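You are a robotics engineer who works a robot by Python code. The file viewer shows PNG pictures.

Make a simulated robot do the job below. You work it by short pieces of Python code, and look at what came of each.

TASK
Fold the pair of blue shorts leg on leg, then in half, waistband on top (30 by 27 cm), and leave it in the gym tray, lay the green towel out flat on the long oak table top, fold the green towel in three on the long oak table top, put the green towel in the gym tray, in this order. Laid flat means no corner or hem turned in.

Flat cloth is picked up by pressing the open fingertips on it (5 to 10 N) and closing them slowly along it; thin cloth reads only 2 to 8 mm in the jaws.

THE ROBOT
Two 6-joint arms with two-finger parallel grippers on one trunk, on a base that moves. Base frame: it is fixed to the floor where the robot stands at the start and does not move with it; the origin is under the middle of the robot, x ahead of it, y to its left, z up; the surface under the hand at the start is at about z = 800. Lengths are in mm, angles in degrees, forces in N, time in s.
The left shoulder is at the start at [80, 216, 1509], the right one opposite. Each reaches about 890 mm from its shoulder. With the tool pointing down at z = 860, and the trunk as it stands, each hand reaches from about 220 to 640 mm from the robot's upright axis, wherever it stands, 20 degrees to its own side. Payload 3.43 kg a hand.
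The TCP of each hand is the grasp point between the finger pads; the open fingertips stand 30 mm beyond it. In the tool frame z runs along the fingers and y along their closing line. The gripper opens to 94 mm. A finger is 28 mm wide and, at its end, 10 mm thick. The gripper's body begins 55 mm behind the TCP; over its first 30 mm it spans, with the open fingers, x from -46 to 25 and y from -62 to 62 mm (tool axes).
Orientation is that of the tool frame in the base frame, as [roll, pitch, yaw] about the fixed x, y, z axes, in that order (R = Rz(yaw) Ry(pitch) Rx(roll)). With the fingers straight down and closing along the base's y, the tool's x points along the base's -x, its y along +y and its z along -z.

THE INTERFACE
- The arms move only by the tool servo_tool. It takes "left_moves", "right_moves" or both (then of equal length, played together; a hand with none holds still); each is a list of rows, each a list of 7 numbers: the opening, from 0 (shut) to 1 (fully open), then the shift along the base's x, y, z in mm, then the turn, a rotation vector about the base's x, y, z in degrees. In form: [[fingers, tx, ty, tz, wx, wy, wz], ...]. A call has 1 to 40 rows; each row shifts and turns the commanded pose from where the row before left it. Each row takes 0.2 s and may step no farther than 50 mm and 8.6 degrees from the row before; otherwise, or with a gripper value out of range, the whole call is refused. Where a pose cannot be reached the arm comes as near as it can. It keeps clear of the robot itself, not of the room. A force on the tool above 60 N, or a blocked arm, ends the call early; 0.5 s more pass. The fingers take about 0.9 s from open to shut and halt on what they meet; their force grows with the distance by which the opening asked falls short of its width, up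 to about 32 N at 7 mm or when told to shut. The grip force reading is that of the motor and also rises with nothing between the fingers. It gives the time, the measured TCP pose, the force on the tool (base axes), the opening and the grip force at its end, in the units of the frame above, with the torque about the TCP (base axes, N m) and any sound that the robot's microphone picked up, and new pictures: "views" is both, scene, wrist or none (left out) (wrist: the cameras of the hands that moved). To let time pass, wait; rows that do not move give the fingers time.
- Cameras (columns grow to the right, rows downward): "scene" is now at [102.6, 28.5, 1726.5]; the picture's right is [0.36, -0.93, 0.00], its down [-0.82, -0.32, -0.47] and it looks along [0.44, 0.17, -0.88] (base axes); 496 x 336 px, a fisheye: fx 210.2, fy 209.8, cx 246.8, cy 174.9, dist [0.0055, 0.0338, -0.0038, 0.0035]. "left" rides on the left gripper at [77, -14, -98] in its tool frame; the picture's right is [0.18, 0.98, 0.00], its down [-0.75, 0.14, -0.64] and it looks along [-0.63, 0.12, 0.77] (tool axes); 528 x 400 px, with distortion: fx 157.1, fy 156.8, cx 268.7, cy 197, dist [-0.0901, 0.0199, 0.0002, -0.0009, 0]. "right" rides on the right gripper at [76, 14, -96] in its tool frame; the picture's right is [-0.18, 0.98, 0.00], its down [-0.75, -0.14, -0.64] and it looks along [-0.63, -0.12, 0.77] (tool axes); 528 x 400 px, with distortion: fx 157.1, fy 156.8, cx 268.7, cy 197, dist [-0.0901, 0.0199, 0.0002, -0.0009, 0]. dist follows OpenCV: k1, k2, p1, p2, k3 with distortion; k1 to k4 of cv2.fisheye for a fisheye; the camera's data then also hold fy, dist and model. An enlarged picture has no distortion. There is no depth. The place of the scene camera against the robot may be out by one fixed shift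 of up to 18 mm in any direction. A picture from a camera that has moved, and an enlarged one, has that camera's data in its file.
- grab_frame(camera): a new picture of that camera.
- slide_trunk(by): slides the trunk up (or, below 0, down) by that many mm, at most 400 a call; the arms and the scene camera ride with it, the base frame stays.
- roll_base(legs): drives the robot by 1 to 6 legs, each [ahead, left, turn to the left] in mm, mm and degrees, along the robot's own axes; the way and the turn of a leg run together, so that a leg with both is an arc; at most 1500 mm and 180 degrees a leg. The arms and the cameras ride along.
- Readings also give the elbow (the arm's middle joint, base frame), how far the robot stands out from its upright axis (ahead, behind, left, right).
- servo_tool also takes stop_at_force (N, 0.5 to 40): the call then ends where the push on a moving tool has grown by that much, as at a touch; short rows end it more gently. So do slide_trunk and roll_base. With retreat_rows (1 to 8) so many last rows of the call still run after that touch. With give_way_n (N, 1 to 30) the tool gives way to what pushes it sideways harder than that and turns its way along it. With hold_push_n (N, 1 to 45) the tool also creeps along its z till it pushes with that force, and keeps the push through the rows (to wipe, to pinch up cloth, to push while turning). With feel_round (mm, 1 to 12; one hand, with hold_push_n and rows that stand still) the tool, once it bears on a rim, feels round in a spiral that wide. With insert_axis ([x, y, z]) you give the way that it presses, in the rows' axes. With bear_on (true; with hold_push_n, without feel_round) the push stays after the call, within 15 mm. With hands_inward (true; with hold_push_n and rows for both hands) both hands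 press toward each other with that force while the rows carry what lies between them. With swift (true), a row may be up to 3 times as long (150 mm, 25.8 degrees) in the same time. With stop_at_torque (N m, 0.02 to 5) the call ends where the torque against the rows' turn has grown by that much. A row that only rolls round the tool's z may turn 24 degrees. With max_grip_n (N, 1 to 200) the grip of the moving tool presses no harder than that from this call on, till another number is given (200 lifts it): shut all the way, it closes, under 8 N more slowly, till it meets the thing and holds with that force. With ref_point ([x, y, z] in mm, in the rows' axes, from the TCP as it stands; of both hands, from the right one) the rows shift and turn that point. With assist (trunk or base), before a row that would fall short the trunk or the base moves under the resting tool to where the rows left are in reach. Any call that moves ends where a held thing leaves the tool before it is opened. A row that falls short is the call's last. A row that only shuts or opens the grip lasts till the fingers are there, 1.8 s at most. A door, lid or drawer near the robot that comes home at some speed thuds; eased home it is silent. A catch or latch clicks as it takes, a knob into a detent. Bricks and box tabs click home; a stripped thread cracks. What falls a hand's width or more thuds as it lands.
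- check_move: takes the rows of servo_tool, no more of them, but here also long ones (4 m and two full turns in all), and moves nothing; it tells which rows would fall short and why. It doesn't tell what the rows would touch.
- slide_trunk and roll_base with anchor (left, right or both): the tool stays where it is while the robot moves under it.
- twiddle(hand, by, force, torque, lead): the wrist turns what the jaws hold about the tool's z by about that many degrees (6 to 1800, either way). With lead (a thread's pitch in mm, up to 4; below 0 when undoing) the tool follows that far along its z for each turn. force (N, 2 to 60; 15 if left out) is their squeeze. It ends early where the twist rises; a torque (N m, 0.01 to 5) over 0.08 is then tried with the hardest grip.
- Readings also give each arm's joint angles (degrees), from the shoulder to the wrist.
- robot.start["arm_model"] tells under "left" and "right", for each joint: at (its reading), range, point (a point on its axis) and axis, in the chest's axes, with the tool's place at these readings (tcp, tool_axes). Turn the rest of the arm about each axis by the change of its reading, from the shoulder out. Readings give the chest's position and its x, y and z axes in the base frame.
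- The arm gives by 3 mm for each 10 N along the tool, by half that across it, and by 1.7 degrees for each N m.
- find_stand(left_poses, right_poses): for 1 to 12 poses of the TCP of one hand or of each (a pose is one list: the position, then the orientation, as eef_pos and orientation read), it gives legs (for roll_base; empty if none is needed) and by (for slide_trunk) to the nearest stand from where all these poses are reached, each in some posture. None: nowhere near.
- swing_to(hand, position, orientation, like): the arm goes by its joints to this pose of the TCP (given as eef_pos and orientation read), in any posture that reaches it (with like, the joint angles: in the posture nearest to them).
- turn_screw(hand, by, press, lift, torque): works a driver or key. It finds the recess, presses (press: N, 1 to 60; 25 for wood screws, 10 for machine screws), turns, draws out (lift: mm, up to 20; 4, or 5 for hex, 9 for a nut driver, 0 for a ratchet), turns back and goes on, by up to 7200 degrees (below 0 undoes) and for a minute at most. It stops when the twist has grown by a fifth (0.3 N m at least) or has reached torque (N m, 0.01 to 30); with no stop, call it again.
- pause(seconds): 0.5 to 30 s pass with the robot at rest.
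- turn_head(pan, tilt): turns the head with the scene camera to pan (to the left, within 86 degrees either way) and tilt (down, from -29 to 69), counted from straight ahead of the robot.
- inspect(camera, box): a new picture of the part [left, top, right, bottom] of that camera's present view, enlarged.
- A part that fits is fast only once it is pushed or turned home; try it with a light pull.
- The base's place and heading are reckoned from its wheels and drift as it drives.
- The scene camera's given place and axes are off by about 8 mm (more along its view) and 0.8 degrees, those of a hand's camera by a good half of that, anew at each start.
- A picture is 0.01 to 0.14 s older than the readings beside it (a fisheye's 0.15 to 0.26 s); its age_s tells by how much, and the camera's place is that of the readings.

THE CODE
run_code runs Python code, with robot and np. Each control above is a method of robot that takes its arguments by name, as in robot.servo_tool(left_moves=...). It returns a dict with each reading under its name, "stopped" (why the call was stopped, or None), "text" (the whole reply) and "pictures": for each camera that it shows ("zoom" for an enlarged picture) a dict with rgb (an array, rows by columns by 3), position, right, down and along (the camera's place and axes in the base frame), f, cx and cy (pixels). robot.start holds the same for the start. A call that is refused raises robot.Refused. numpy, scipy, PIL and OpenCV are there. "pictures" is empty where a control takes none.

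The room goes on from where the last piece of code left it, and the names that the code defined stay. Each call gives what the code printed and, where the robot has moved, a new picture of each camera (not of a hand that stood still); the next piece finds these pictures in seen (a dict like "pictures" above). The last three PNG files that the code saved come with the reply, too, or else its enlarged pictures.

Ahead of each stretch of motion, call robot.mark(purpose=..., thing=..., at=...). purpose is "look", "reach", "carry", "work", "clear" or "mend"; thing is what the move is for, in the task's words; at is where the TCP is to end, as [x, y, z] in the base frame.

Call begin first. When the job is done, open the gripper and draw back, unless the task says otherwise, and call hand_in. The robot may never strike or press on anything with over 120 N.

Request:
begin()

```text
The code runs in /workdir/runs/start0.
clock: 0.0
left_eef_pos: [416.3, 486.1, 1022.1]
left_orientation: [-180.0, 0.0, -179.9]
left_ft_force: [0.0, 0.0, 0.0]
left_wrist_torque: [0.0, 0.0, 0.0]
left_gripper_width: 93.9
left_grip_force: 0.1
left_joint angles: [38.8, 13.1, 0.0, 95.1, 0.0, -108.1, -38.7]
left_elbow: [172.0, 290.0, 1164.0]
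right_eef_pos: [605.6, -28.8, 1137.0]
right_orientation: [-179.9, 0.0, 179.8]
right_ft_force: [0.0, 0.0, 0.0]
right_wrist_torque: [0.0, 0.0, 0.0]
right_gripper_width: 93.9
right_grip_force: 0.1
right_joint angles: [-19.6, 38.1, 0.0, 76.1, -0.1, -114.2, 19.7]
right_elbow: [318.0, -131.0, 1246.0]
trunk travel left (down, up): [-840.0, 0.0]
robot x, y, heading: [-2.5, 0.4, -0.2]
stands out: [660.0, 330.0, 550.0, 300.0]
chest position: [0.4, 0.2, 1508.4]
chest axes: [[1.0, 0.0, -0.0002], [0.0, 1.0, -0.0001], [0.0002, 0.0001, 1.0]]
head pan, tilt: [21.4, 62.1]
at 0 s; pictures: scene, right, left
```

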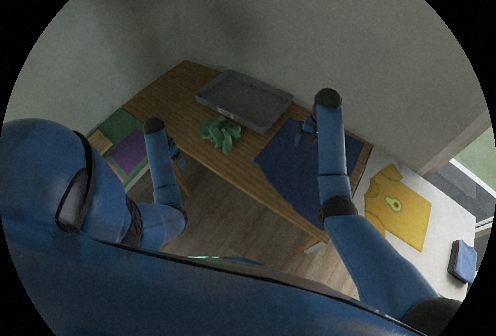

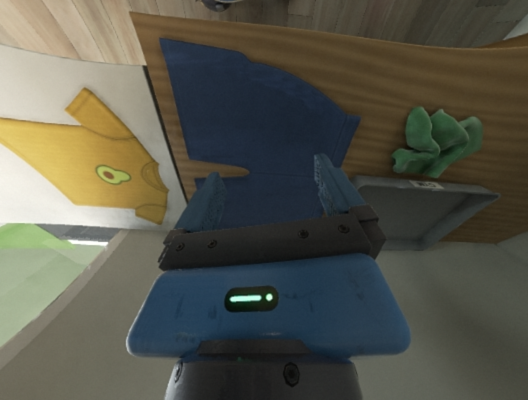

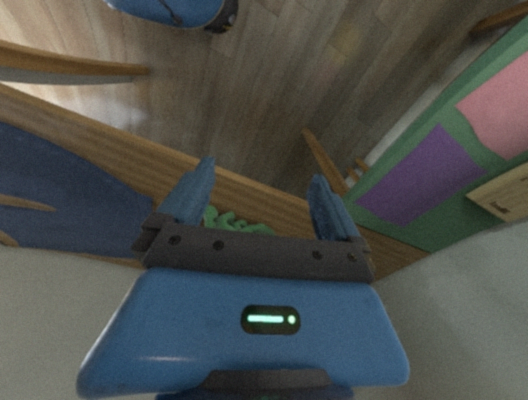

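```python
print(robot.start.keys())
for k,p in robot.start['pictures'].items():
    print(k,{a:(b if a!='rgb' else b.shape) for a,b in p.items()})
print(robot.start['arm_model'])
import os
print(os.getcwd(), os.listdir('.'))
r=robot.inspect(camera='scene',box=[170,40,400,250])
print(r['text']); print({a:(b if a!='rgb' else b.shape) for a,b in r['pictures']['zoom'].items()})
```

```text
dict_keys(['stopped', 'text', 'clock', 'left_eef_pos', 'left_orientation', 'left_ft_force', 'left_wrist_torque', 'left_gripper_width', 'left_grip_force', 'left_joint angles', 'left_elbow', 'right_eef_pos', 'right_orientation', 'right_ft_force', 'right_wrist_torque', 'right_gripper_width', 'right_grip_force', 'right_joint angles', 'right_elbow', 'trunk travel left (down, up)', 'robot x, y, heading', 'stands out', 'chest position', 'chest axes', 'head pan, tilt', 'pictures', 'arm_model'])
scene {'position': array([ 102.6,   28.5, 1726.5]), 'right': array([ 0.365, -0.931,  0.   ]), 'down': array([-0.8227, -0.3225, -0.4681]), 'along': array([ 0.4358,  0.1709, -0.8837]), 'f': 210.2, 'cx': 246.8, 'cy': 174.9, 'fy': 209.8, 'dist': array([ 0.0055,  0.0338, -0.0038,  0.0035]), 'model': 'fisheye', 'age_s': 0.237, 'rgb': (336, 496, 3)}
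right {'position': array([ 531.1,  -13.9, 1232.9]), 'right': array([ 1.873e-01,  9.823e-01, -3.000e-04]), 'down': array([ 0.7531, -0.1434,  0.642 ]), 'along': array([ 0.6306, -0.1205, -0.7667]), 'f': 157.1, 'cx': 268.7, 'cy': 197.0, 'fy': 156.8, 'dist': array([-0.0901,  0.0199,  0.0002, -0.0009,  0.    ]), 'model': 'radial', 'age_s': 0.031, 'rgb': (400, 528, 3)}
left {'position': array([ 338.6,  472.1, 1119.2]), 'right': array([-0.1852,  0.9827,  0.001 ]), 'down': array([0.7534, 0.1414, 0.6421]), 'along': array([ 0.6309,  0.1197, -0.7666]), 'f': 157.1, 'cx': 268.7, 'cy': 197.0, 'fy': 156.8, 'dist': array([-0.0901,  0.0199,  0.0002, -0.0009,  0.    ]), 'model': 'radial', 'age_s': 0.052, 'rgb': (400, 528, 3)}
{'left': {'at': [38.82, 13.05, 0.0, 95.06, 0.0, -108.1, -38.73], 'range': [[-107.0, 107.0], [-66.0, 124.0], [0.0, 0.0], [2.0, 147.0], [-164.0, 164.0], [-115.0, 115.0], [-172.0, 172.0]], 'point': [[79.6, 215.5, 102.1], [79.6, 215.5, 0.3], [98.8, 230.9, -105.7], [171.6, 289.4, -344.4], [255.8, 357.2, -348.0], [415.7, 485.8, -280.8], [415.7, 485.9, -350.8]], 'axis': [[-0.0002, -0.0001, 1.0], [0.6269, -0.7791, 0.0001], [0.0, 0.0, 0.0], [0.6269, -0.7791, 0.0001], [-0.7404, -0.5958, -0.3112], [0.6269, -0.7791, 0.0001], [-0.0004, -0.0002, 1.0]], 'slides': [False, False, False, False, False, False, False], 'tcp': [415.8, 485.9, -485.8], 'tool_axes': [[-1.0, -0.0016, -0.0004], [-0.0016, 1.0, 0.0002], [0.0004, 0.0002, -1.0]]}, 'right': {'at': [-19.59, 38.09, 0.0, 76.06, -0.07, -114.16, 19.73], 'range': [[-107.0, 107.0], [-66.0, 124.0], [0.0, 0.0], [2.0, 147.0], [-164.0, 164.0], [-115.0, 115.0], [-172.0, 172.0]], 'point': [[79.6, -215.8, 102.1], [79.6, -215.8, 0.2], [142.8, -193.3, -85.4], [317.8, -131.0, -262.2], [419.4, -94.8, -254.3], [605.0, -28.8, -165.9], [605.0, -28.8, -235.9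]], 'axis': [[0.0002, 0.0001, -1.0], [0.3353, -0.9421, 0.0], [0.0, 0.0, 0.0], [0.3353, -0.9421, 0.0], [0.8595, 0.3059, 0.4094], [0.3349, -0.9423, 0.0011], [0.0004, -0.001, -1.0]], 'slides': [False, False, False, False, False, False, False], 'tcp': [605.1, -29.0, -370.9], 'tool_axes': [[-1.0, 0.003, -0.0004], [0.003, 1.0, -0.001], [0.0004, -0.001, -1.0]]}}
/workdir/runs/start0 ['now.json', '.link', '.new', '.mark', '.shown', 'printed.txt', 'pics']
1.60 times; it has an f, cx and cy of its own
{'position': array([ 102.6,   28.5, 1726.5]), 'right': array([ 0.365, -0.931,  0.   ]), 'down': array([-0.8227, -0.3225, -0.4681]), 'along': array([ 0.4358,  0.1709, -0.8837]), 'f': 336.1, 'cx': 148.7, 'cy': 324.8, 'age_s': 0.237, 'rgb': (496, 496, 3)}
at 0 s; pictures: 002_zoom.png
```

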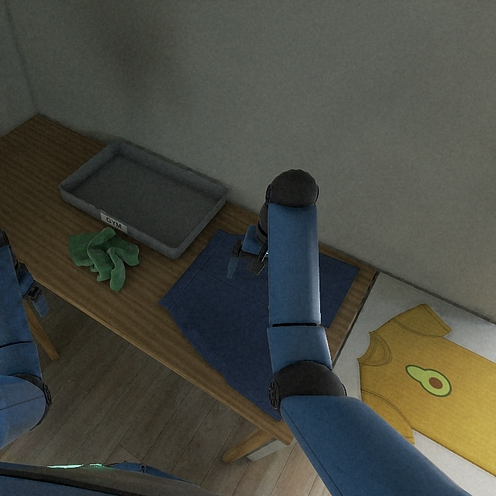

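```python
import cv2, math, json, time
from PIL import Image, ImageDraw
from scipy.spatial.transform import Rotation as Rot
def proj(p,P):
    P=np.asarray(P,float); sh=P.shape[:-1]; P=P.reshape(-1,3)
    d=P-p['position']
    X=d@p['right'];Y=d@p['down'];Z=d@p['along']
    m=p.get('model'); fy=p.get('fy',p['f'])
    if m=='fisheye':
        r=np.hypot(X,Y); th=np.arctan2(r,Z); k=p['dist']
        td=th*(1+k[0]*th**2+k[1]*th**4+k[2]*th**6+k[3]*th**8)
        s=td/np.maximum(r,1e-9); u=X*s; v=Y*s
        bad=th>1.5
    else:
        Zs=np.maximum(Z,1e-6); x=X/Zs;y=Y/Zs; bad=Z<1
        if m=='radial':
            k=p['dist']; r2=x*x+y*y; c=1+k[0]*r2+k[1]*r2**2+k[4]*r2**3
            u=x*c+2*k[2]*x*y+k[3]*(r2+2*x*x); v=y*c+k[2]*(r2+2*y*y)+2*k[3]*x*y
            bad|=r2>8
        else: u=x;v=y
    uv=np.stack([u*p['f']+p['cx'],v*fy+p['cy']],-1); uv[bad]=-1e4
    return uv.reshape(sh+(2,))
def ray(p,u,v):
    m=p.get('model'); fy=p.get('fy',p['f'])
    K=np.array([[p['f'],0,p['cx']],[0,fy,p['cy']],[0,0,1.]])
    pt=np.array([[[u,v]]],float)
    if m=='fisheye': x,y=cv2.fisheye.undistortPoints(pt,K,np.array(p['dist'],float))[0,0]
    elif m=='radial': x,y=cv2.undistortPointsIter(pt,K,np.array(p['dist'],float),None,None,(3,100,1e-9))[0,0]
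    else: x=(u-p['cx'])/p['f'];y=(v-p['cy'])/fy
    d=x*p['right']+y*p['down']+p['along']; return d/np.linalg.norm(d)
def onz(p,u,v,z=800):
    d=ray(p,u,v); return p['position']+d*(z-p['position'][2])/d[2]
def tri(obs):
    A=np.zeros((3,3));b=np.zeros(3)
    for p,u,v in obs:
        d=ray(p,u,v);M=np.eye(3)-np.outer(d,d);A+=M;b+=M@p['position']
    X=np.linalg.solve(A,b)
    return X,[np.round(proj(p,X)-[u,v],1) for p,u,v in obs]
def ortho(p,xr=(250,1150),yr=(-600,1000),z=800,s=0.7,grid=100,gain=1.0,name=None,pts=None,raw=False):
    # picture: up = +x, left = +y
    H=int((xr[1]-xr[0])*s);W=int((yr[1]-yr[0])*s)
    xs=xr[1]-(np.arange(H)+.5)/s; ys=yr[1]-(np.arange(W)+.5)/s
    P=np.stack(list(np.meshgrid(xs,ys,indexing='ij'))+[np.full((H,W),float(z))],-1)
    uv=proj(p,P).astype(np.float32)
    im=cv2.remap(np.ascontiguousarray(p['rgb']),uv[...,0],uv[...,1],cv2.INTER_CUBIC)
    if raw: return im
    im=(255*np.clip((im/255.*gain),0,1)**0.8).astype(np.uint8)
    I=Image.fromarray(im);D=ImageDraw.Draw(I,'RGBA')
    if grid:
        for x in range(int(math.ceil(xr[0]/grid)*grid),xr[1],grid):
            r=(xr[1]-x)*s; D.line([(0,r),(W,r)],fill=(255,255,255,55)); D.text((2,r-11),str(x),fill=(255,255,0,255))
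        for y in range(int(math.ceil(yr[0]/grid)*grid),yr[1],grid):
            c=(yr[1]-y)*s; D.line([(c,0),(c,H)],fill=(255,255,255,55)); D.text((c+2,2),str(y),fill=(255,255,0,255))
    if pts is not None:
        for q in pts:
            r=(xr[1]-q[0])*s;c=(yr[1]-q[1])*s; D.ellipse([c-3,r-3,c+3,r+3],outline=(255,0,0,255))
    if name: I.save(name)
    return I
S0=robot.start['pictures']
ortho(S0['scene'],xr=(100,1400),yr=(-700,1300),s=0.55,gain=1.8,name='o1.png')
ortho(S0['right'],xr=(100,1400),yr=(-700,1300),s=0.55,gain=1.3,name='o2.png')
ortho(S0['left'],xr=(100,1400),yr=(-700,1300),s=0.55,gain=1.3,name='o3.png')
```

```text
at 0 s; pictures: o1.png, o2.png, o3.png
```

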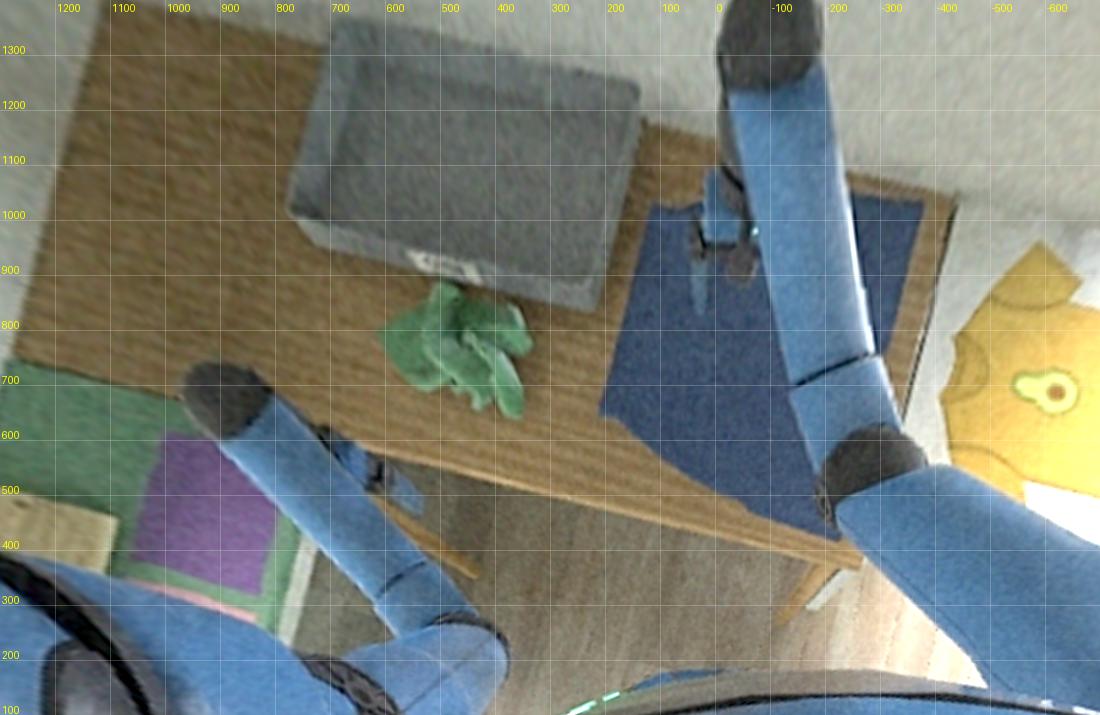

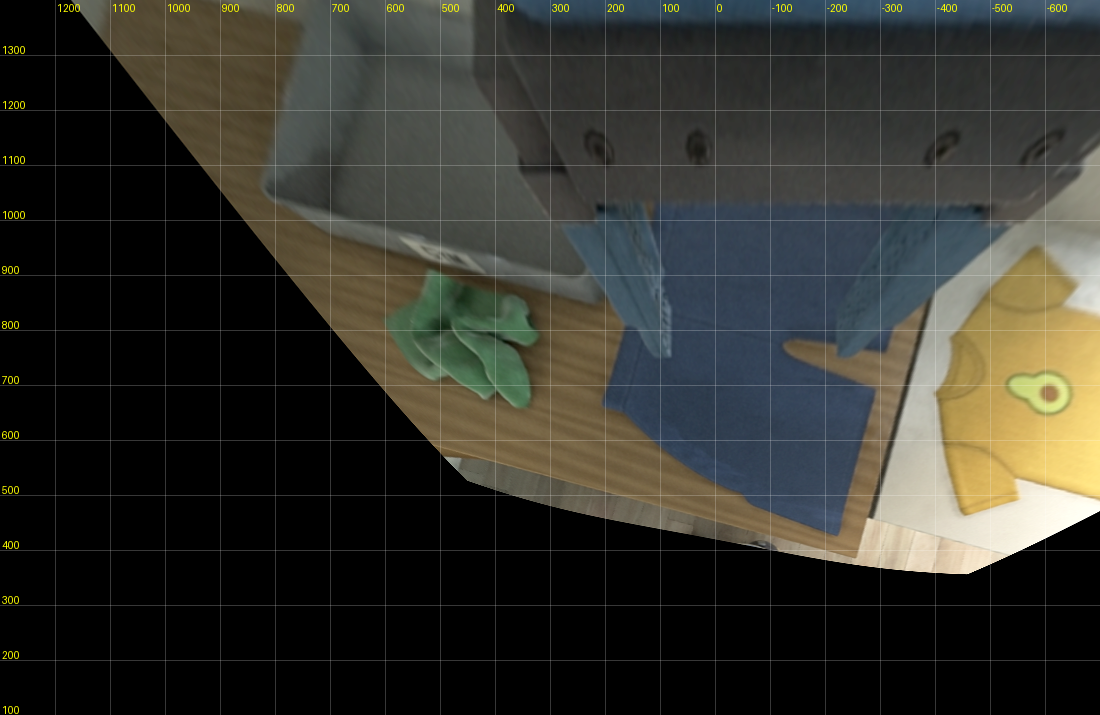

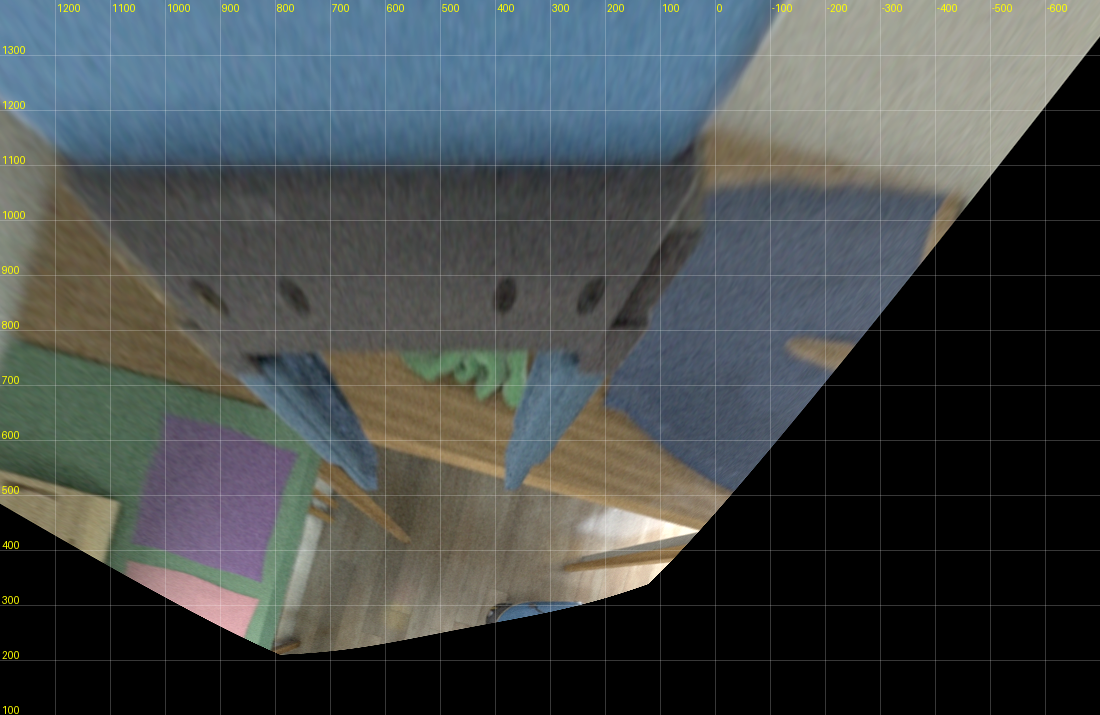

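```python
Z={}
Z['r1']=robot.inspect(camera='right',box=[120,0,400,240])['pictures']['zoom']
Z['r2']=robot.inspect(camera='right',box=[340,70,528,260])['pictures']['zoom']
Z['l1']=robot.inspect(camera='left',box=[0,0,380,260])['pictures']['zoom']
```

```text
at 0 s; pictures: 003_zoom.png, 004_zoom.png, 005_zoom.png
```

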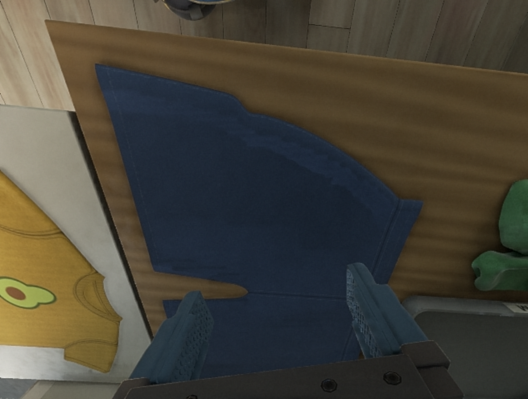

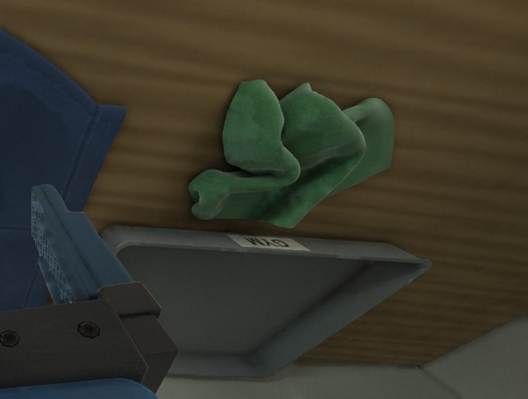

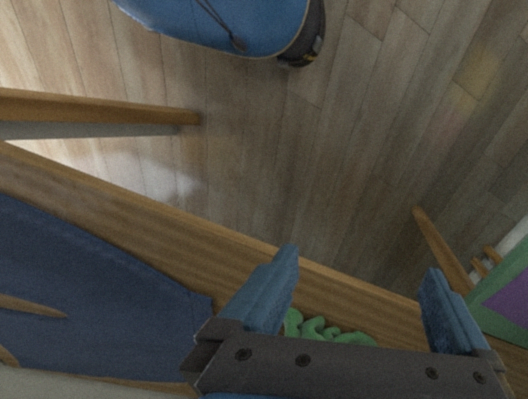

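```python
# table edge from the right-hand zoom
for nm,uv in dict(corner=(45,20),edge2=(527,72),hemN=(96,65),waistN=(423,200),hemNi=(154,270),hemFi=(163,301),crotch=(247,292),redge=(150,335)).items():
    print(nm,np.round(onz(Z['r1'],*uv,800)))
for nm,uv in dict(leg_r=(202,118),leg_w=(178,130),leg_l=(414,208),wheel=(305,66)).items():
    print(nm,np.round(onz(Z['l1'],*uv,0)))
for z in (100,200,300):
    print(z,[np.round(onz(Z['l1'],*uv,z)[:2]) for uv in [(112,3),(160,35),(230,53),(280,55),(305,35)]])
print('wheel r',np.round(onz(Z['r1'],190,20,50)))
# table height by triangulation
print(tri([(Z['r1'],423,200),(S0['scene'],254,160)]))
print(tri([(Z['r1'],247,292),(Z['l1'],67,315)]))
print(tri([(Z['r1'],423,200),(Z['l1'],212,297)]))
ortho(S0['left'],xr=(-400,1400),yr=(-900,1500),z=0,s=0.4,gain=1.3,grid=200,name='o1.png')
ortho(S0['scene'],xr=(-400,1400),yr=(-900,1500),z=0,s=0.4,gain=2,grid=200,name='o2.png')
ortho(S0['scene'],xr=(-600,1400),yr=(-1600,1600),z=800,s=0.35,gain=1.6,grid=200,name='o3.png')
```

```text
corner [ 385. -255.  800.]
edge2 [533. 304. 800.]
hemN [ 427. -221.  800.]
waistN [660. 206. 800.]
hemNi [ 691. -292.  800.]
hemFi [ 762. -310.  800.]
crotch [ 774. -124.  800.]
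redge [ 847. -389.  800.]
leg_r [ 434. -212.    0.]
leg_w [ 494. -325.    0.]
leg_l [611. 769.   0.]
wheel [208. 210.   0.]
100 [array([ 199., -327.]), array([ 238., -215.]), array([236.,  -7.]), array([211., 153.]), array([153., 234.])]
200 [array([ 213., -249.]), array([ 248., -148.]), array([246.,  40.]), array([223., 184.]), array([172., 258.])]
300 [array([ 227., -170.]), array([258., -80.]), array([257.,  87.]), array([236., 216.]), array([190., 281.])]
wheel r [ 218. -229.   50.]
(array([660.57346315, 207.51166835, 793.53633353]), [array([-0.9, -0.8]), array([-0.1, -0.4])])
(array([ 772.67751167, -123.58889503,  802.57012806]), [array([-0.1, -0.1]), array([0.1, 0.1])])
(array([659.72290014, 205.32450022, 800.88019515]), [array([-0.1, -0.1]), array([0.1, 0.1])])
at 0 s; pictures: o1.png, o2.png, o3.png
```

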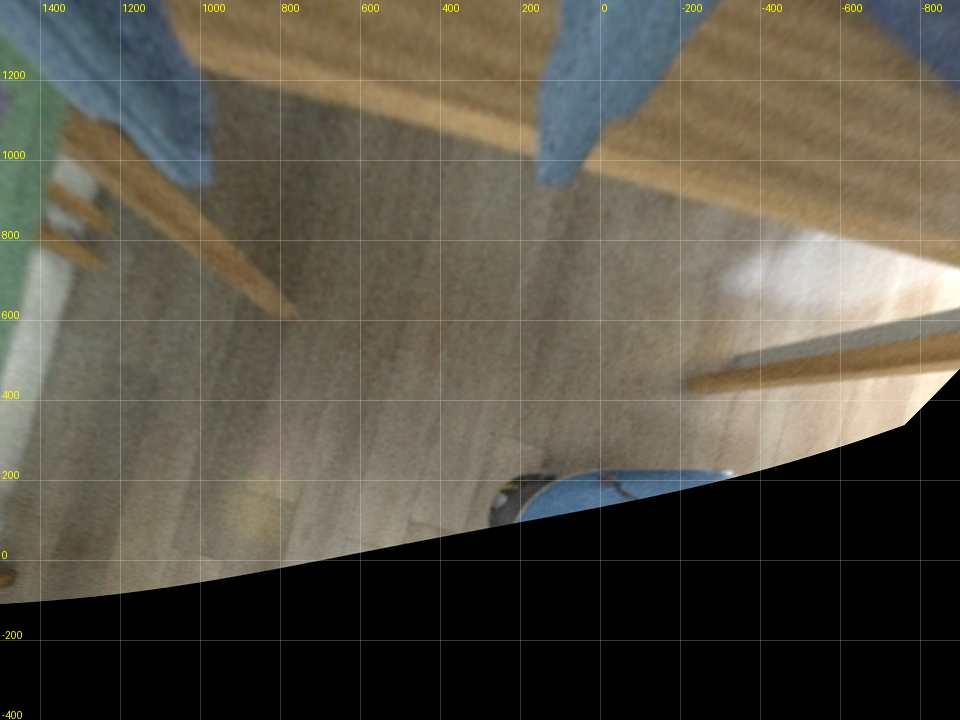

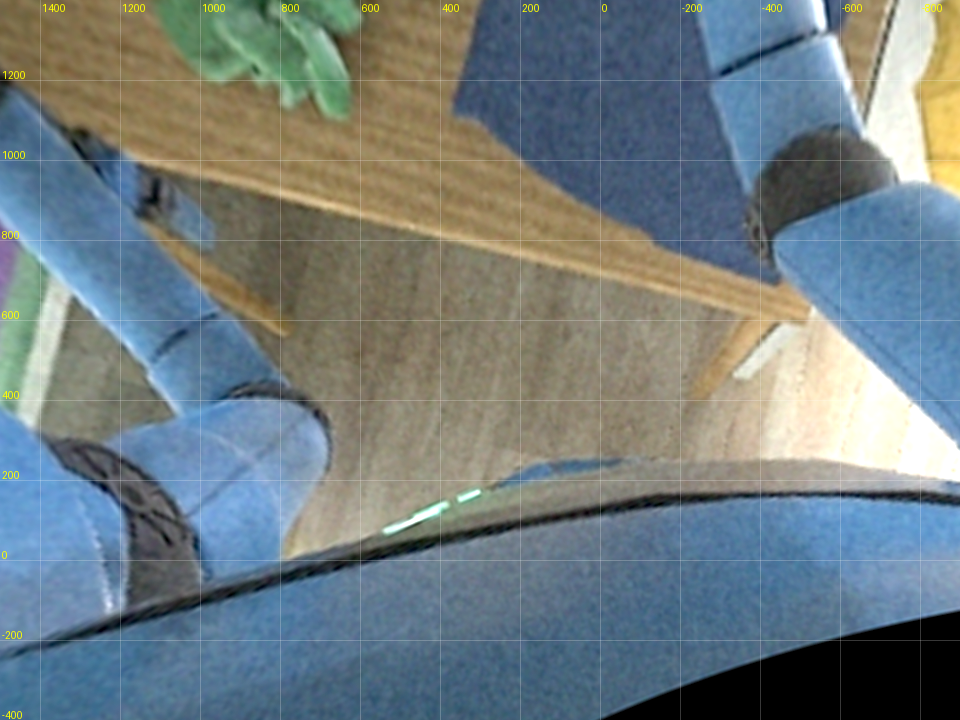

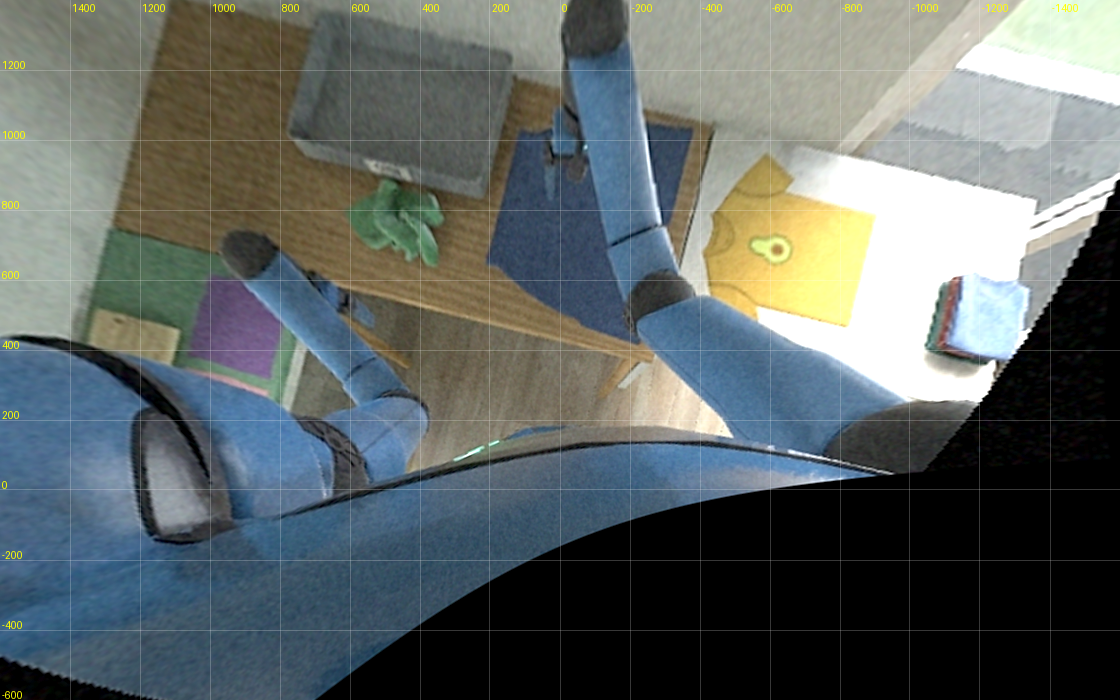

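```python
TH=math.radians(-14.6); TO=np.array([383.,-255.])
def setT(o,th):
    global TO,TH,EA,EL
    TO=np.array(o,float);TH=th;EA=np.array([math.cos(TH),math.sin(TH),0]);EL=np.array([-math.sin(TH),math.cos(TH),0])
setT(TO,TH)
def T2B(a,l,z=800): return np.array([TO[0],TO[1],0])+a*EA+l*EL+np.array([0,0,z])
def B2T(P):
    d=np.array(P,float)-[TO[0],TO[1],0]; return np.array([d@EA,d@EL,P[2]])
def tview(p,ar=(-50,750),lr=(-100,1200),z=800,s=0.8,grid=100,gain=1.0,gamma=0.8,name=None,pts=None,raw=False):
    H=int((ar[1]-ar[0])*s);W=int((lr[1]-lr[0])*s)
    A,L=np.meshgrid(ar[1]-(np.arange(H)+.5)/s,lr[1]-(np.arange(W)+.5)/s,indexing='ij')
    P=np.array([TO[0],TO[1],z])+A[...,None]*EA+L[...,None]*EL
    ps=p if isinstance(p,list) else [p]
    im=np.zeros((H,W,3),np.uint8)
    for q in ps:
        uv=proj(q,P).astype(np.float32); h,w=q['rgb'].shape[:2]
        ok=(uv[...,0]>=0)&(uv[...,0]<=w-1)&(uv[...,1]>=0)&(uv[...,1]<=h-1)
        t=cv2.remap(np.ascontiguousarray(q['rgb']),uv[...,0],uv[...,1],cv2.INTER_CUBIC); im[ok]=t[ok]
    if raw: return im
    im=(255*np.clip((im/255.*gain),0,1)**gamma).astype(np.uint8)
    I=Image.fromarray(im);D=ImageDraw.Draw(I,'RGBA')
    if grid:
        for x in range(int(math.ceil(ar[0]/grid)*grid),ar[1],grid):
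            r=(ar[1]-x)*s; D.line([(0,r),(W,r)],fill=(255,255,255,45)); D.text((2,r-11),str(x),fill=(255,255,0,255))
        for y in range(int(math.ceil(lr[0]/grid)*grid),lr[1],grid):
            c=(lr[1]-y)*s; D.line([(c,0),(c,H)],fill=(255,255,255,45)); D.text((c+2,2),str(y),fill=(255,255,0,255))
    if pts is not None:
        for q in pts:
            r=(ar[1]-q[0])*s;c=(lr[1]-q[1])*s; D.ellipse([c-3,r-3,c+3,r+3],outline=(255,0,0,255))
    if name: I.save(name)
    return I
Z['r3']=robot.inspect(camera='right',box=[140,25,270,125])['pictures']['zoom']
Z['r4']=robot.inspect(camera='right',box=[240,45,380,150])['pictures']['zoom']
Z['l2']=robot.inspect(camera='left',box=[0,110,170,270])['pictures']['zoom']
Z['s1']=robot.inspect(camera='scene',box=[245,105,385,245])['pictures']['zoom']
tview([Z['r1'],Z['r3'],Z['r4']],lr=(-50,650),s=1.2,gain=2.2,grid=50,name='o1.png')
tview([Z['l1'],Z['l2']],lr=(-50,650),s=1.2,gain=1.7,grid=50,name='o2.png')
tview([Z['s1']],lr=(-50,650),s=1.2,gain=3,grid=50,name='o3.png')
```

```text
at 0 s; pictures: o1.png, o2.png, o3.png
```

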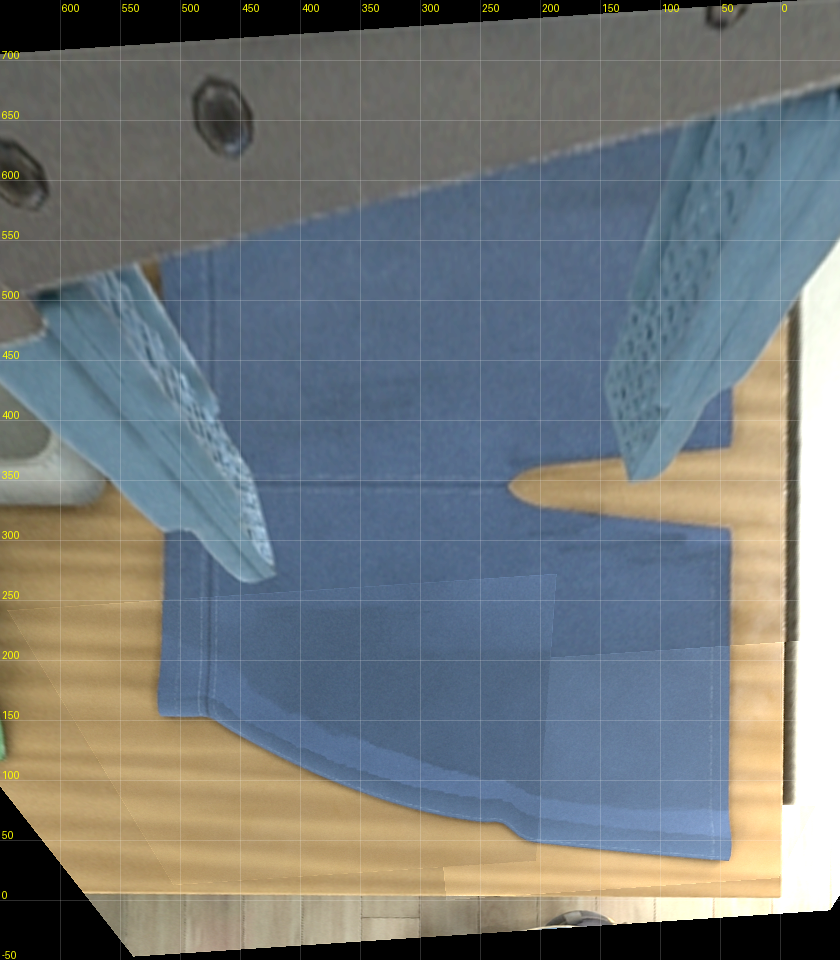

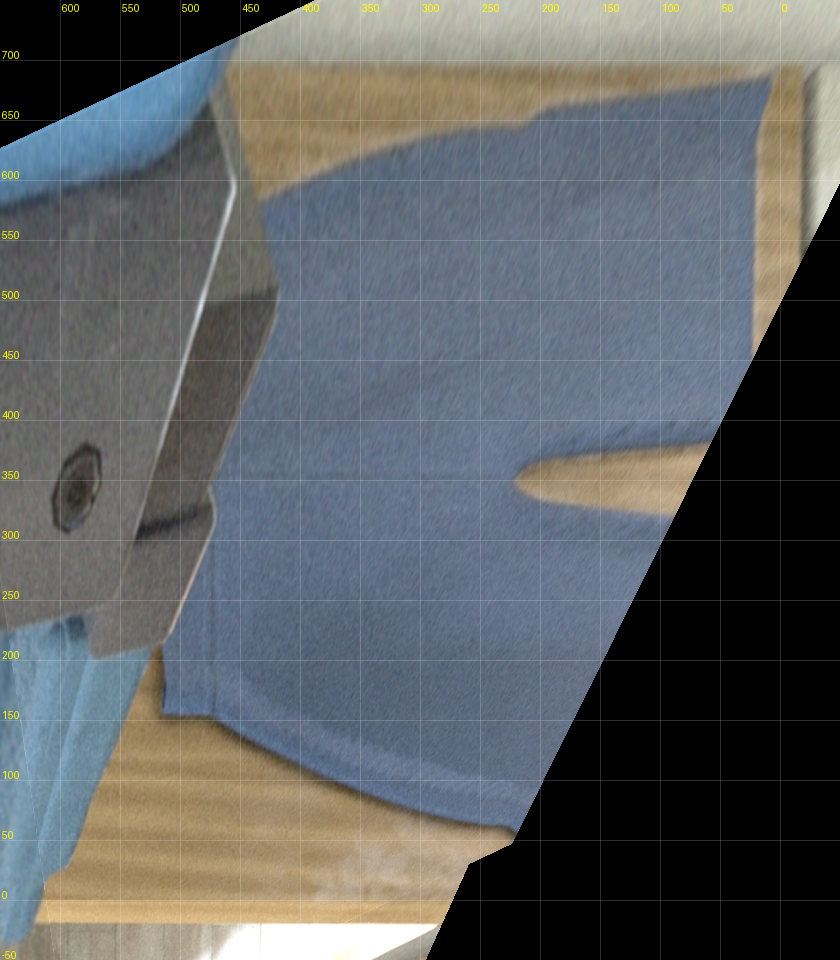

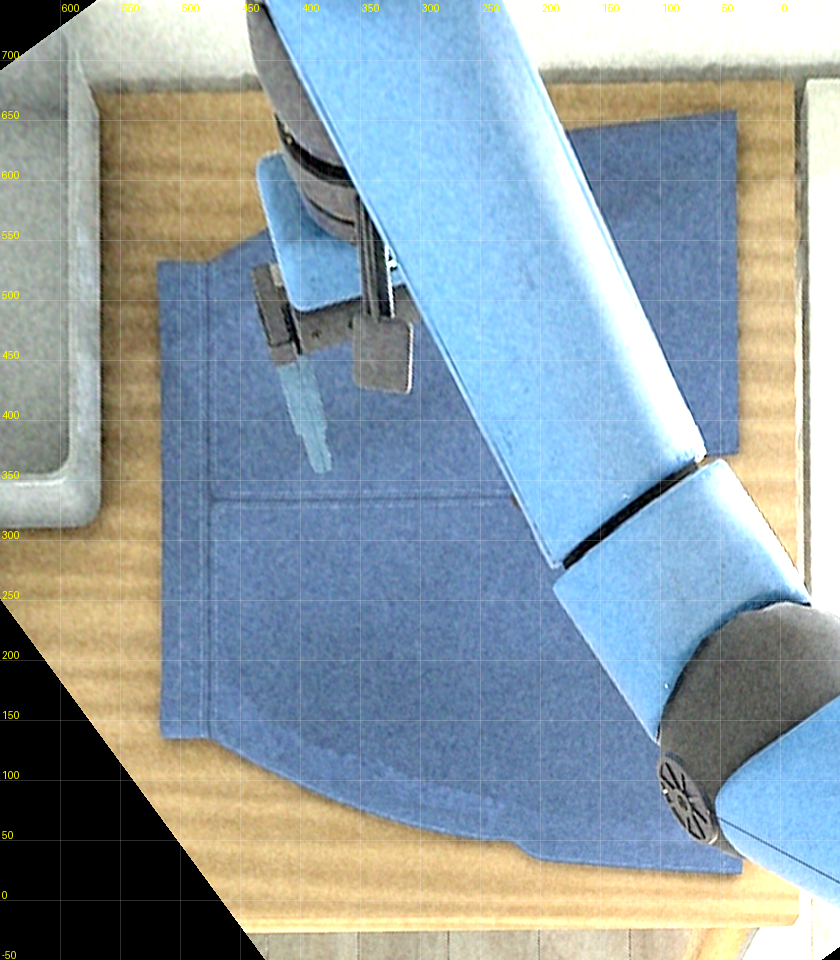

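```python
from scipy.optimize import least_squares
AM=robot.start['arm_model']
def fk(side,q):
    m=AM[side]; R=np.eye(3); t=np.zeros(3); pts=[]
    for i in range(7):
        ax=np.array(m['axis'][i]); p=np.array(m['point'][i])
        pts.append(R@p+t)
        if np.linalg.norm(ax)<.5: continue
        Ri=Rot.from_rotvec(ax/np.linalg.norm(ax)*math.radians(q[i]-m['at'][i])).as_matrix()
        t=R@(p-Ri@p)+t; R=R@Ri
    return R@np.array(m['tcp'])+t, R@np.array(m['tool_axes']).T, pts
IDX=[0,1,3,4,5,6]
def ik(side,P,Rm,chest,head,q0=None):
    Rc=Rot.from_euler('z',head,degrees=True).as_matrix()
    Pc=Rc.T@(np.array(P)-chest); Rt=Rc.T@Rm
    m=AM[side]; q0=np.array(m['at'] if q0 is None else q0,float)
    lo=np.array([m['range'][i][0] for i in IDX]);hi=np.array([m['range'][i][1] for i in IDX])
    def f(x):
        q=np.zeros(7);q[IDX]=x;p,R,_=fk(side,q)
        return np.r_[p-Pc,200*Rot.from_matrix(R@Rt.T).as_rotvec()]
    s=least_squares(f,np.clip(q0[IDX],lo+.1,hi-.1),bounds=(lo,hi),max_nfev=60)
    q=np.zeros(7);q[IDX]=s.x
    pts=[Rc@p+chest for p in fk(side,q)[2]]
    return q,np.linalg.norm(s.fun),pts
RDOWN=np.diag([-1.,1,-1])
def Rtool(yaw=0,ta=0,tl=0):
    # yaw in the table frame (0: closing along l, camera toward the robot); ta: fingers lean toward +a; tl: toward +l
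    R=Rot.from_euler('z',math.degrees(TH)+yaw,degrees=True).as_matrix()@RDOWN
    v=-EL*math.radians(ta)+EA*math.radians(tl)
    return Rot.from_rotvec(v).as_matrix()@R
def rpy(R): return list(Rot.from_matrix(R).as_euler('xyz',degrees=True))
def pose(a,l,z,yaw=0,ta=0,tl=0): return [float(x) for x in list(T2B(a,l,z))+rpy(Rtool(yaw,ta,tl))]
print(Rtool(0,30)[:,2]@EA, Rtool(0,0,30)[:,2]@EL)
for ta in (0,15,30,45):
    r=robot.find_stand(left_poses=[pose(520,490,830,0,ta)],right_poses=[pose(640,70,830,0,ta)])
    print(ta,r['text'])
r=robot.find_stand(left_poses=[pose(520,490,830,0,30),pose(170,490,830)],right_poses=[pose(640,70,830,0,30),pose(50,70,830)])
print(r['text'])
print('robot in table frame',B2T([0,0,0]))
```

```text
0.5 0.5
0 legs: None
by: None
15 legs: None
by: None
30 legs: [[300.0, 150.0, 0.0], [0.0, 0.0, -15.0]]
by: -500.0
45 legs: [[300.0, 150.0, 0.0]]
by: -600.0
legs: None
by: None
robot in table frame [-434.91029865  150.22327427    0.        ]
at 0 s; pictures: scene
```

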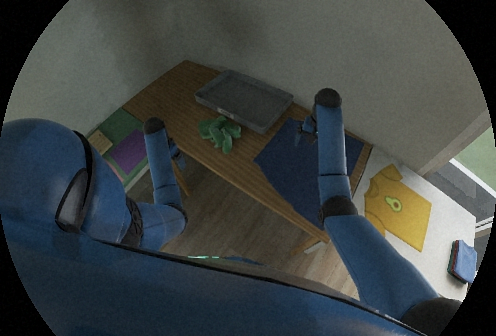

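```python
def bp(x,y,z,yaw=0): return [x,y,z,180,0,180+yaw]
for x in (800,900,1000,1100,1200,1400):
    r=robot.find_stand(right_poses=[bp(x,0,830)]); print(x,r['legs'],r['by'])
for x,y in ((-800,0),(-1200,0),(300,-1200),(0,-1500)):
    r=robot.find_stand(right_poses=[bp(x,y,830)]); print(x,y,r['legs'],r['by'])
# probe own body
p0=np.array(robot.start['right_eef_pos'])
for z in (1150,1000,900,800,700):
  for x in (250,200,150,100):
    d=np.array([x,0,z])-p0
    r=robot.check_move(right_moves=[[1,0,0,float(d[2]),0,0,0] if z>1100 else [1,-250,0,float(d[2]),0,0,0],[1,float(d[0])+(0 if z>1100 else 250),float(d[1]),0,0,0,0]])
    print(z,x,r['text'][:330].replace('\n',' | '))
```

```text
800 [[300.0, 150.0, 0.0]] -200.0
900 [[300.0, 150.0, 0.0], [0.0, 0.0, 15.0]] -200.0
1000 [[375.0, 300.0, 0.0]] -300.0
1100 [[300.0, 150.0, 0.0], [0.0, 0.0, 30.0]] -400.0
1200 None None
1400 None None
-800 0 [[-600.0, 150.0, 0.0], [0.0, 0.0, -30.0]] 0.0
-1200 0 [[-525.0, 0.0, 0.0], [0.0, 0.0, -90.0]] -200.0
300 -1200 [[150.0, -525.0, 0.0]] -200.0
0 -1500 [[0.0, -825.0, 0.0]] -200.0
1150 250 right hand would fall short: row 1, 2 (row 1: joint 5 at its end (1 is at the shoulder); short by 5.0 mm and 0.0 degrees; no clear posture reaches the last pose from here; it does with the base -212.0 mm ahead and -212.0 to the left; it does with the tool turned by [30.0, 0.0, 0.0] degrees about the base axes; with assist the ro
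1150 200 right hand would fall short: row 1, 2 (row 1: joint 5 at its end (1 is at the shoulder); short by 5.0 mm and 0.0 degrees; no clear posture reaches the last pose from here; it does with the base -450.0 mm ahead and 0.0 to the left; with assist the robot looks for a place from which the rows are in reach)
1150 150 right hand would fall short: row 1, 2 (row 1: joint 5 at its end (1 is at the shoulder); short by 5.0 mm and 0.0 degrees; no clear posture reaches the last pose from here; it does with the base -450.0 mm ahead and 0.0 to the left; with assist the robot looks for a place from which the rows are in reach)
1150 100 right hand would fall short: row 1, 2 (row 1: joint 5 at its end (1 is at the shoulder); short by 5.0 mm and 0.0 degrees; no clear posture reaches the last pose from here; with assist the robot looks for a place from which the rows are in reach)
1000 250 right hand would fall short: row 1 (row 1: joint 5 at its end (1 is at the shoulder); short by 238.0 mm and 0.0 degrees; another posture of the arm reaches the last pose; with assist the robot looks for a place from which the rows are in reach)
1000 200 right hand would fall short: row 1 (row 1: joint 5 at its end (1 is at the shoulder); short by 238.0 mm and 0.0 degrees; another posture of the arm reaches the last pose; with assist the robot looks for a place from which the rows are in reach)
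1000 150 right hand would fall short: row 1, 2 (row 1: joint 5 at its end (1 is at the shoulder); short by 238.0 mm and 0.0 degrees; no clear posture reaches the last pose from here; it does with the base -71.0 mm ahead and 71.0 to the left; with assist the robot looks for a place from which the rows are in reach)
1000 100 right hand would fall short: row 1, 2 (row 1: joint 5 at its end (1 is at the shoulder); short by 238.0 mm and 0.0 degrees; no clear posture reaches the last pose from here; it does with the base -100.0 mm ahead and 0.0 to the left; with assist the robot looks for a place from which the rows are in reach)
900 250 every row is in reach
900 200 every row is in reach
900 150 right hand would fall short: row 2 (row 2: the arm would meet the robot's body; short by 51.0 mm and 0.0 degrees; no clear posture reaches the last pose from here; it does with the base -71.0 mm ahead and 71.0 to the left; it does with the tool turned by [0.0, 30.0, 0.0] degrees about the base axes; with assist the robot looks f
900 100 right hand would fall short: row 2 (row 2: the arm would meet the robot's body; short by 101.0 mm and 0.0 degrees; no clear posture reaches the last pose from here; it does with the base -100.0 mm ahead and 0.0 to the left; with assist the robot looks for a place from which the rows are in reach)
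800 250 every row is in reach
800 200 every row is in reach
800 150 right hand would fall short: row 2 (row 2: the arm would meet the robot's body; short by 51.0 mm and 0.0 degrees; no clear posture reaches the last pose from here; it does with the base -71.0 mm ahead and 71.0 to the left; it does with the tool turned by [0.0, 30.0, 0.0] degrees about the base axes; with assist the robot looks f
800 100 right hand would fall short: row 2 (row 2: the arm would meet the robot's body; short by 101.0 mm and 0.0 degrees; no clear posture reaches the last pose from here; it does with the base -100.0 mm ahead and 0.0 to the left; with assist the robot looks for a place from which the rows are in reach)
700 250 right hand would fall short: row 1 (row 1: the arm is stretched; short by 8.0 mm and 0.0 degrees; another posture of the arm reaches the last pose; with assist the robot looks for a place from which the rows are in reach)
700 200 right hand would fall short: row 1 (row 1: the arm is stretched; short by 8.0 mm and 0.0 degrees; another posture of the arm reaches the last pose; with assist the robot looks for a place from which the rows are in reach)
700 150 right hand would fall short: row 1, 2 (row 1: the arm is stretched; short by 8.0 mm and 0.0 degrees; no clear posture reaches the last pose from here; it does with the base -71.0 mm ahead and 71.0 to the left; with assist the robot looks for a place from which the rows are in reach)
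700 100 right hand would fall short: row 1, 2 (row 1: the arm is stretched; short by 8.0 mm and 0.0 degrees; no clear posture reaches the last pose from here; it does with the base -100.0 mm ahead and 0.0 to the left and the trunk moved by -150.0; with assist the robot looks for a place from which the rows are in reach)
at 0 s; pictures: scene
```

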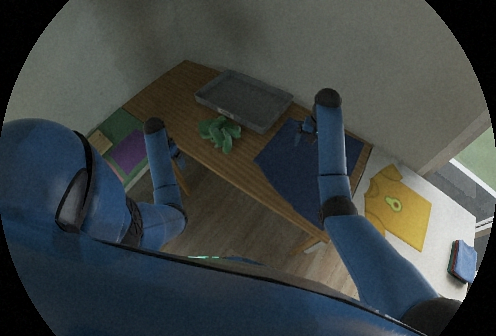

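```python
def qguess(side): return [0,40,0,70,0,-100,0]
def reach(side,a,l,z,R,ra=-165,rl=380,cz=1208,hd=0):
    ch=T2B(ra,rl,cz); q,e,pts=ik(side,T2B(a,l,z),R,ch,math.degrees(TH)+hd,qguess(side))
    return e,q,B2T(pts[3])
for cz in (1400,1300,1200,1100):
    print('chest',cz)
    for side,a,l,ta in [('right',50,75,0),('right',50,75,-20),('left',170,490,0),('right',640,75,10),('right',640,75,20),('right',640,75,30),('right',640,75,45),('left',520,490,0),('left',520,490,-15)]:
        e,q,el=reach(side,a,l,830,Rtool(0,ta),cz=cz)
        print('  ',side,a,l,ta,'err %.0f'%e,np.round(q[IDX]),np.round(el))
```

```text
chest 1400
   right 50 75 0 err 0 [ 33. -31. 121.  -0. -90. -33.] [-215.  250. 1071.]
   right 50 75 -20 err 0 [  23.  -21.  113.   -8. -110.  -25.] [-172.  202. 1048.]
   left 170 490 0 err 0 [-22. -13. 109.   0. -96.  22.] [-126.  612. 1039.]
   right 640 75 10 err 84 [  7.  54.  12.   1. -44.  -8.] [ 227.  124. 1216.]
   right 640 75 20 err 67 [  8.  52.  12.   3. -36. -10.] [ 222.  123. 1209.]
   right 640 75 30 err 53 [  8.  51.  12.   7. -28. -12.] [ 216.  122. 1200.]
   right 640 75 45 err 40 [  8.  48.  12.  20. -15. -25.] [ 205.  121. 1184.]
   left 520 490 0 err 23 [-10.  53.  12.   0. -61.  10.] [ 221.  542. 1210.]
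   left 520 490 -15 err 57 [ -9.  54.  12.   2. -70.   9.] [ 225.  545. 1217.]
chest 1300
   right 50 75 0 err 0 [  33.  -30.  139.   -0. -109.  -33.] [-211.  247.  968.]
   right 50 75 -20 err 37 [  25.  -27.  133.   -9. -115.  -28.] [-203.  218.  960.]
   left 170 490 0 err 0 [ -22.  -10.  125.    0. -114.   22.] [-111.  606.  937.]
   right 640 75 10 err 47 [  7.  62.  12.   1. -56.  -8.] [ 249.  121. 1161.]
   right 640 75 20 err 27 [  8.  60.  12.   3. -49.  -9.] [ 245.  120. 1154.]
   right 640 75 30 err 9 [  8.  59.  12.   6. -41. -12.] [ 241.  118. 1145.]
   right 640 75 45 err 0 [  9.  45.  35.  11. -35. -15.] [ 193.  121. 1069.]
   left 520 490 0 err 0 [-10.  50.  36.   0. -86.  10.] [ 210.  544. 1094.]
   left 520 490 -15 err 25 [ -9.  62.  12.   2. -84.   9.] [ 247.  542. 1161.]
chest 1200
   right 50 75 0 err 53 [  33.  -28.  147.   -0. -115.  -33.] [-198.  239.  862.]
   right 50 75 -20 err 87 [  26.  -31.  147.  -10. -115.  -32.] [-224.  231.  870.]
   left 170 490 0 err 52 [ -22.  -13.  141.    0. -115.   22.] [-128.  613.  839.]
   right 640 75 10 err 23 [  7.  70.  12.   1. -68.  -8.] [ 265.  119. 1111.]
   right 640 75 20 err 0 [  8.  69.  12.   3. -62.  -9.] [ 263.  117. 1106.]
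   right 640 75 30 err 0 [  8.  52.  44.   4. -67.  -9.] [ 221.  120. 1008.]
   right 640 75 45 err 0 [  9.  42.  59.   7. -56. -10.] [180. 123. 954.]
   left 520 490 0 err 0 [ -10.   49.   56.    0. -105.   10.] [208. 544. 990.]
   left 520 490 -15 err 3 [ -9.  70.  12.   2. -96.   9.] [ 263.  540. 1109.]
chest 1100
   right 50 75 0 err 145 [  33.  -22.  147.   -0. -115.  -33.] [-171.  220.  750.]
   right 50 75 -20 err 165 [  24.  -26.  147.  -17. -115.  -35.] [-200.  216.  758.]
   left 170 490 0 err 110 [ -22.  -10.  147.    0. -115.   22.] [-108.  605.  737.]
   right 640 75 10 err 11 [  7.  78.  12.   1. -79.  -7.] [ 274.  118. 1063.]
   right 640 75 20 err 0 [  8.  65.  39.   3. -84.  -8.] [256. 118. 981.]
   right 640 75 30 err 0 [  8.  56.  56.   4. -82.  -8.] [231. 119. 926.]
   right 640 75 45 err 0 [  9.  45.  70.   7. -71.  -8.] [196. 121. 872.]
   left 520 490 0 err 11 [ -10.   55.   61.    0. -115.   10.] [229. 541. 924.]
   left 520 490 -15 err 4 [  -9.   70.   30.    3. -115.   10.] [ 263.  540. 1010.]
at 0 s; pictures: none, as the robot has not moved
```

```python
def pathcheck(side,way,ra,rl,cz,hd,verbose=False):
    ch=T2B(ra,rl,cz); q=qguess(side); worst=0; out=[]
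    for (a,l,z,yaw,ta,tl) in way:
        q,e,pts=ik(side,T2B(a,l,z),Rtool(yaw,ta,tl),ch,math.degrees(TH)+hd,q)
        worst=max(worst,e); out.append((e,q.copy(),B2T(pts[3])))
        if verbose: print('   ',side,np.round([a,l,z,yaw,ta,tl]),'err %.0f'%e,np.round(q[IDX]),np.round(B2T(pts[3])))
    return worst,out
def arc(a0,a1,l,h,t0,t1,n=8):
    return [((a0+a1)/2+(a0-a1)/2*math.cos(t),l,830+h*math.sin(t),0,t0+(t1-t0)*t/math.pi,0) for t in np.linspace(0,math.pi,n+1)]
for ra,cz,hd in [(-160,1280,0),(-160,1250,0),(-160,1250,8),(-160,1220,8),(-160,1250,14)]:
    for t0 in (15,20,25,30):
        w,o=pathcheck('right',arc(639,50,90,200,t0,30),ra,390,cz,hd)
        w2,o2=pathcheck('left',arc(520,170,470,120,0,30),ra,390,cz,hd)
        print(ra,cz,hd,t0,'R %.0f'%w,np.round(o[0][1][IDX]),np.round(o[-1][1][IDX]),np.round(o[-1][2]),'L %.0f'%w2,np.round(o2[0][1][IDX]))
```

```text
-160 1280 0 15 R 64 [  7.  63.  12.   2. -56.  -8.] [ 72. -45. 143.  28. -88. -70.] [-153.  394.  998.] L 19 [-13.  49.  41.   0. -90.  13.]
-160 1280 0 20 R 64 [  7.  62.  12.   3. -52.  -9.] [ 72. -45. 143.  28. -88. -70.] [-153.  394.  998.] L 19 [-13.  49.  41.   0. -90.  13.]
-160 1280 0 25 R 64 [  8.  61.  12.   4. -48. -10.] [ 72. -45. 143.  28. -88. -70.] [-153.  394.  998.] L 19 [-13.  49.  41.   0. -90.  13.]
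-160 1280 0 30 R 64 [  8.  54.  26.   5. -50. -10.] [ 72. -45. 143.  28. -88. -70.] [-153.  394.  998.] L 19 [-13.  49.  41.   0. -90.  13.]
-160 1250 0 15 R 85 [  7.  65.  12.   2. -60.  -8.] [ 74. -44. 147.  30. -94. -70.] [-143.  390.  963.] L 35 [-13.  48.  48.   0. -96.  13.]
-160 1250 0 20 R 84 [  7.  65.  12.   3. -56.  -9.] [ 74. -44. 147.  30. -94. -70.] [-143.  390.  963.] L 35 [-13.  48.  48.   0. -96.  13.]
-160 1250 0 25 R 83 [  8.  58.  25.   4. -58.  -9.] [ 74. -44. 147.  30. -94. -70.] [-143.  390.  963.] L 35 [-13.  48.  48.   0. -96.  13.]
-160 1250 0 30 R 83 [  8.  51.  37.   5. -59.  -9.] [ 74. -44. 147.  30. -94. -70.] [-143.  390.  963.] L 35 [-13.  48.  48.   0. -96.  13.]
-160 1250 8 15 R 93 [ 17.  61.  22.   2. -68.  -9.] [ 100.  -42.  147.   32. -104.  -84.] [-44. 403. 956.] L 27 [-21.  62.  21.   0. -83.  13.]
-160 1250 8 20 R 92 [ 17.  52.  38.   3. -70.  -9.] [ 100.  -42.  147.   32. -104.  -84.] [-44. 403. 956.] L 27 [-21.  62.  21.   0. -83.  13.]
-160 1250 8 25 R 91 [ 17.  47.  46.   4. -69. -10.] [ 100.  -42.  147.   32. -104.  -84.] [-44. 403. 956.] L 27 [-21.  62.  21.   0. -83.  13.]
-160 1250 8 30 R 90 [ 17.  43.  52.   5. -66. -10.] [ 100.  -42.  147.   32. -104.  -84.] [-44. 403. 956.] L 27 [-21.  62.  21.   0. -83.  13.]
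-160 1220 8 15 R 114 [ 17.  58.  34.   2. -76.  -9.] [ 104.  -38.  147.   36. -113.  -84.] [-30. 379. 911.] L 42 [-21.  59.  33.   0. -91.  13.]
-160 1220 8 20 R 112 [ 17.  52.  44.   3. -76.  -9.] [ 104.  -38.  147.   36. -113.  -84.] [-30. 379. 911.] L 42 [-21.  59.  33.   0. -91.  13.]
-160 1220 8 25 R 111 [ 17.  47.  52.   4. -74.  -9.] [ 104.  -38.  147.   36. -113.  -84.] [-30. 379. 911.] L 42 [-21.  59.  33.   0. -91.  13.]
-160 1220 8 30 R 109 [ 17.  44.  57.   5. -71. -10.] [ 104.  -38.  147.   36. -113.  -84.] [-30. 379. 911.] L 42 [-21.  59.  33.   0. -91.  13.]
-160 1250 14 15 R 96 [ 24.  52.  40.   3. -77. -10.] [ 107.  -39.  147.   29. -108.  -84.] [-20. 399. 945.] L 21 [-27.  66.  12.   0. -76.  13.]
-160 1250 14 20 R 95 [ 24.  47.  49.   4. -76. -11.] [ 107.  -39.  147.   29. -108.  -84.] [-20. 399. 945.] L 21 [-27.  66.  12.   0. -76.  13.]
-160 1250 14 25 R 93 [ 25.  43.  55.   5. -73. -11.] [ 107.  -39.  147.   29. -108.  -84.] [-20. 399. 945.] L 21 [-27.  66.  12.   0. -76.  13.]
-160 1250 14 30 R 92 [ 25.  39.  60.   6. -70. -12.] [ 107.  -39.  147.   29. -108.  -84.] [-20. 399. 945.] L 21 [-27.  66.  12.   0. -76.  13.]
at 0 s; pictures: none, as the robot has not moved
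```

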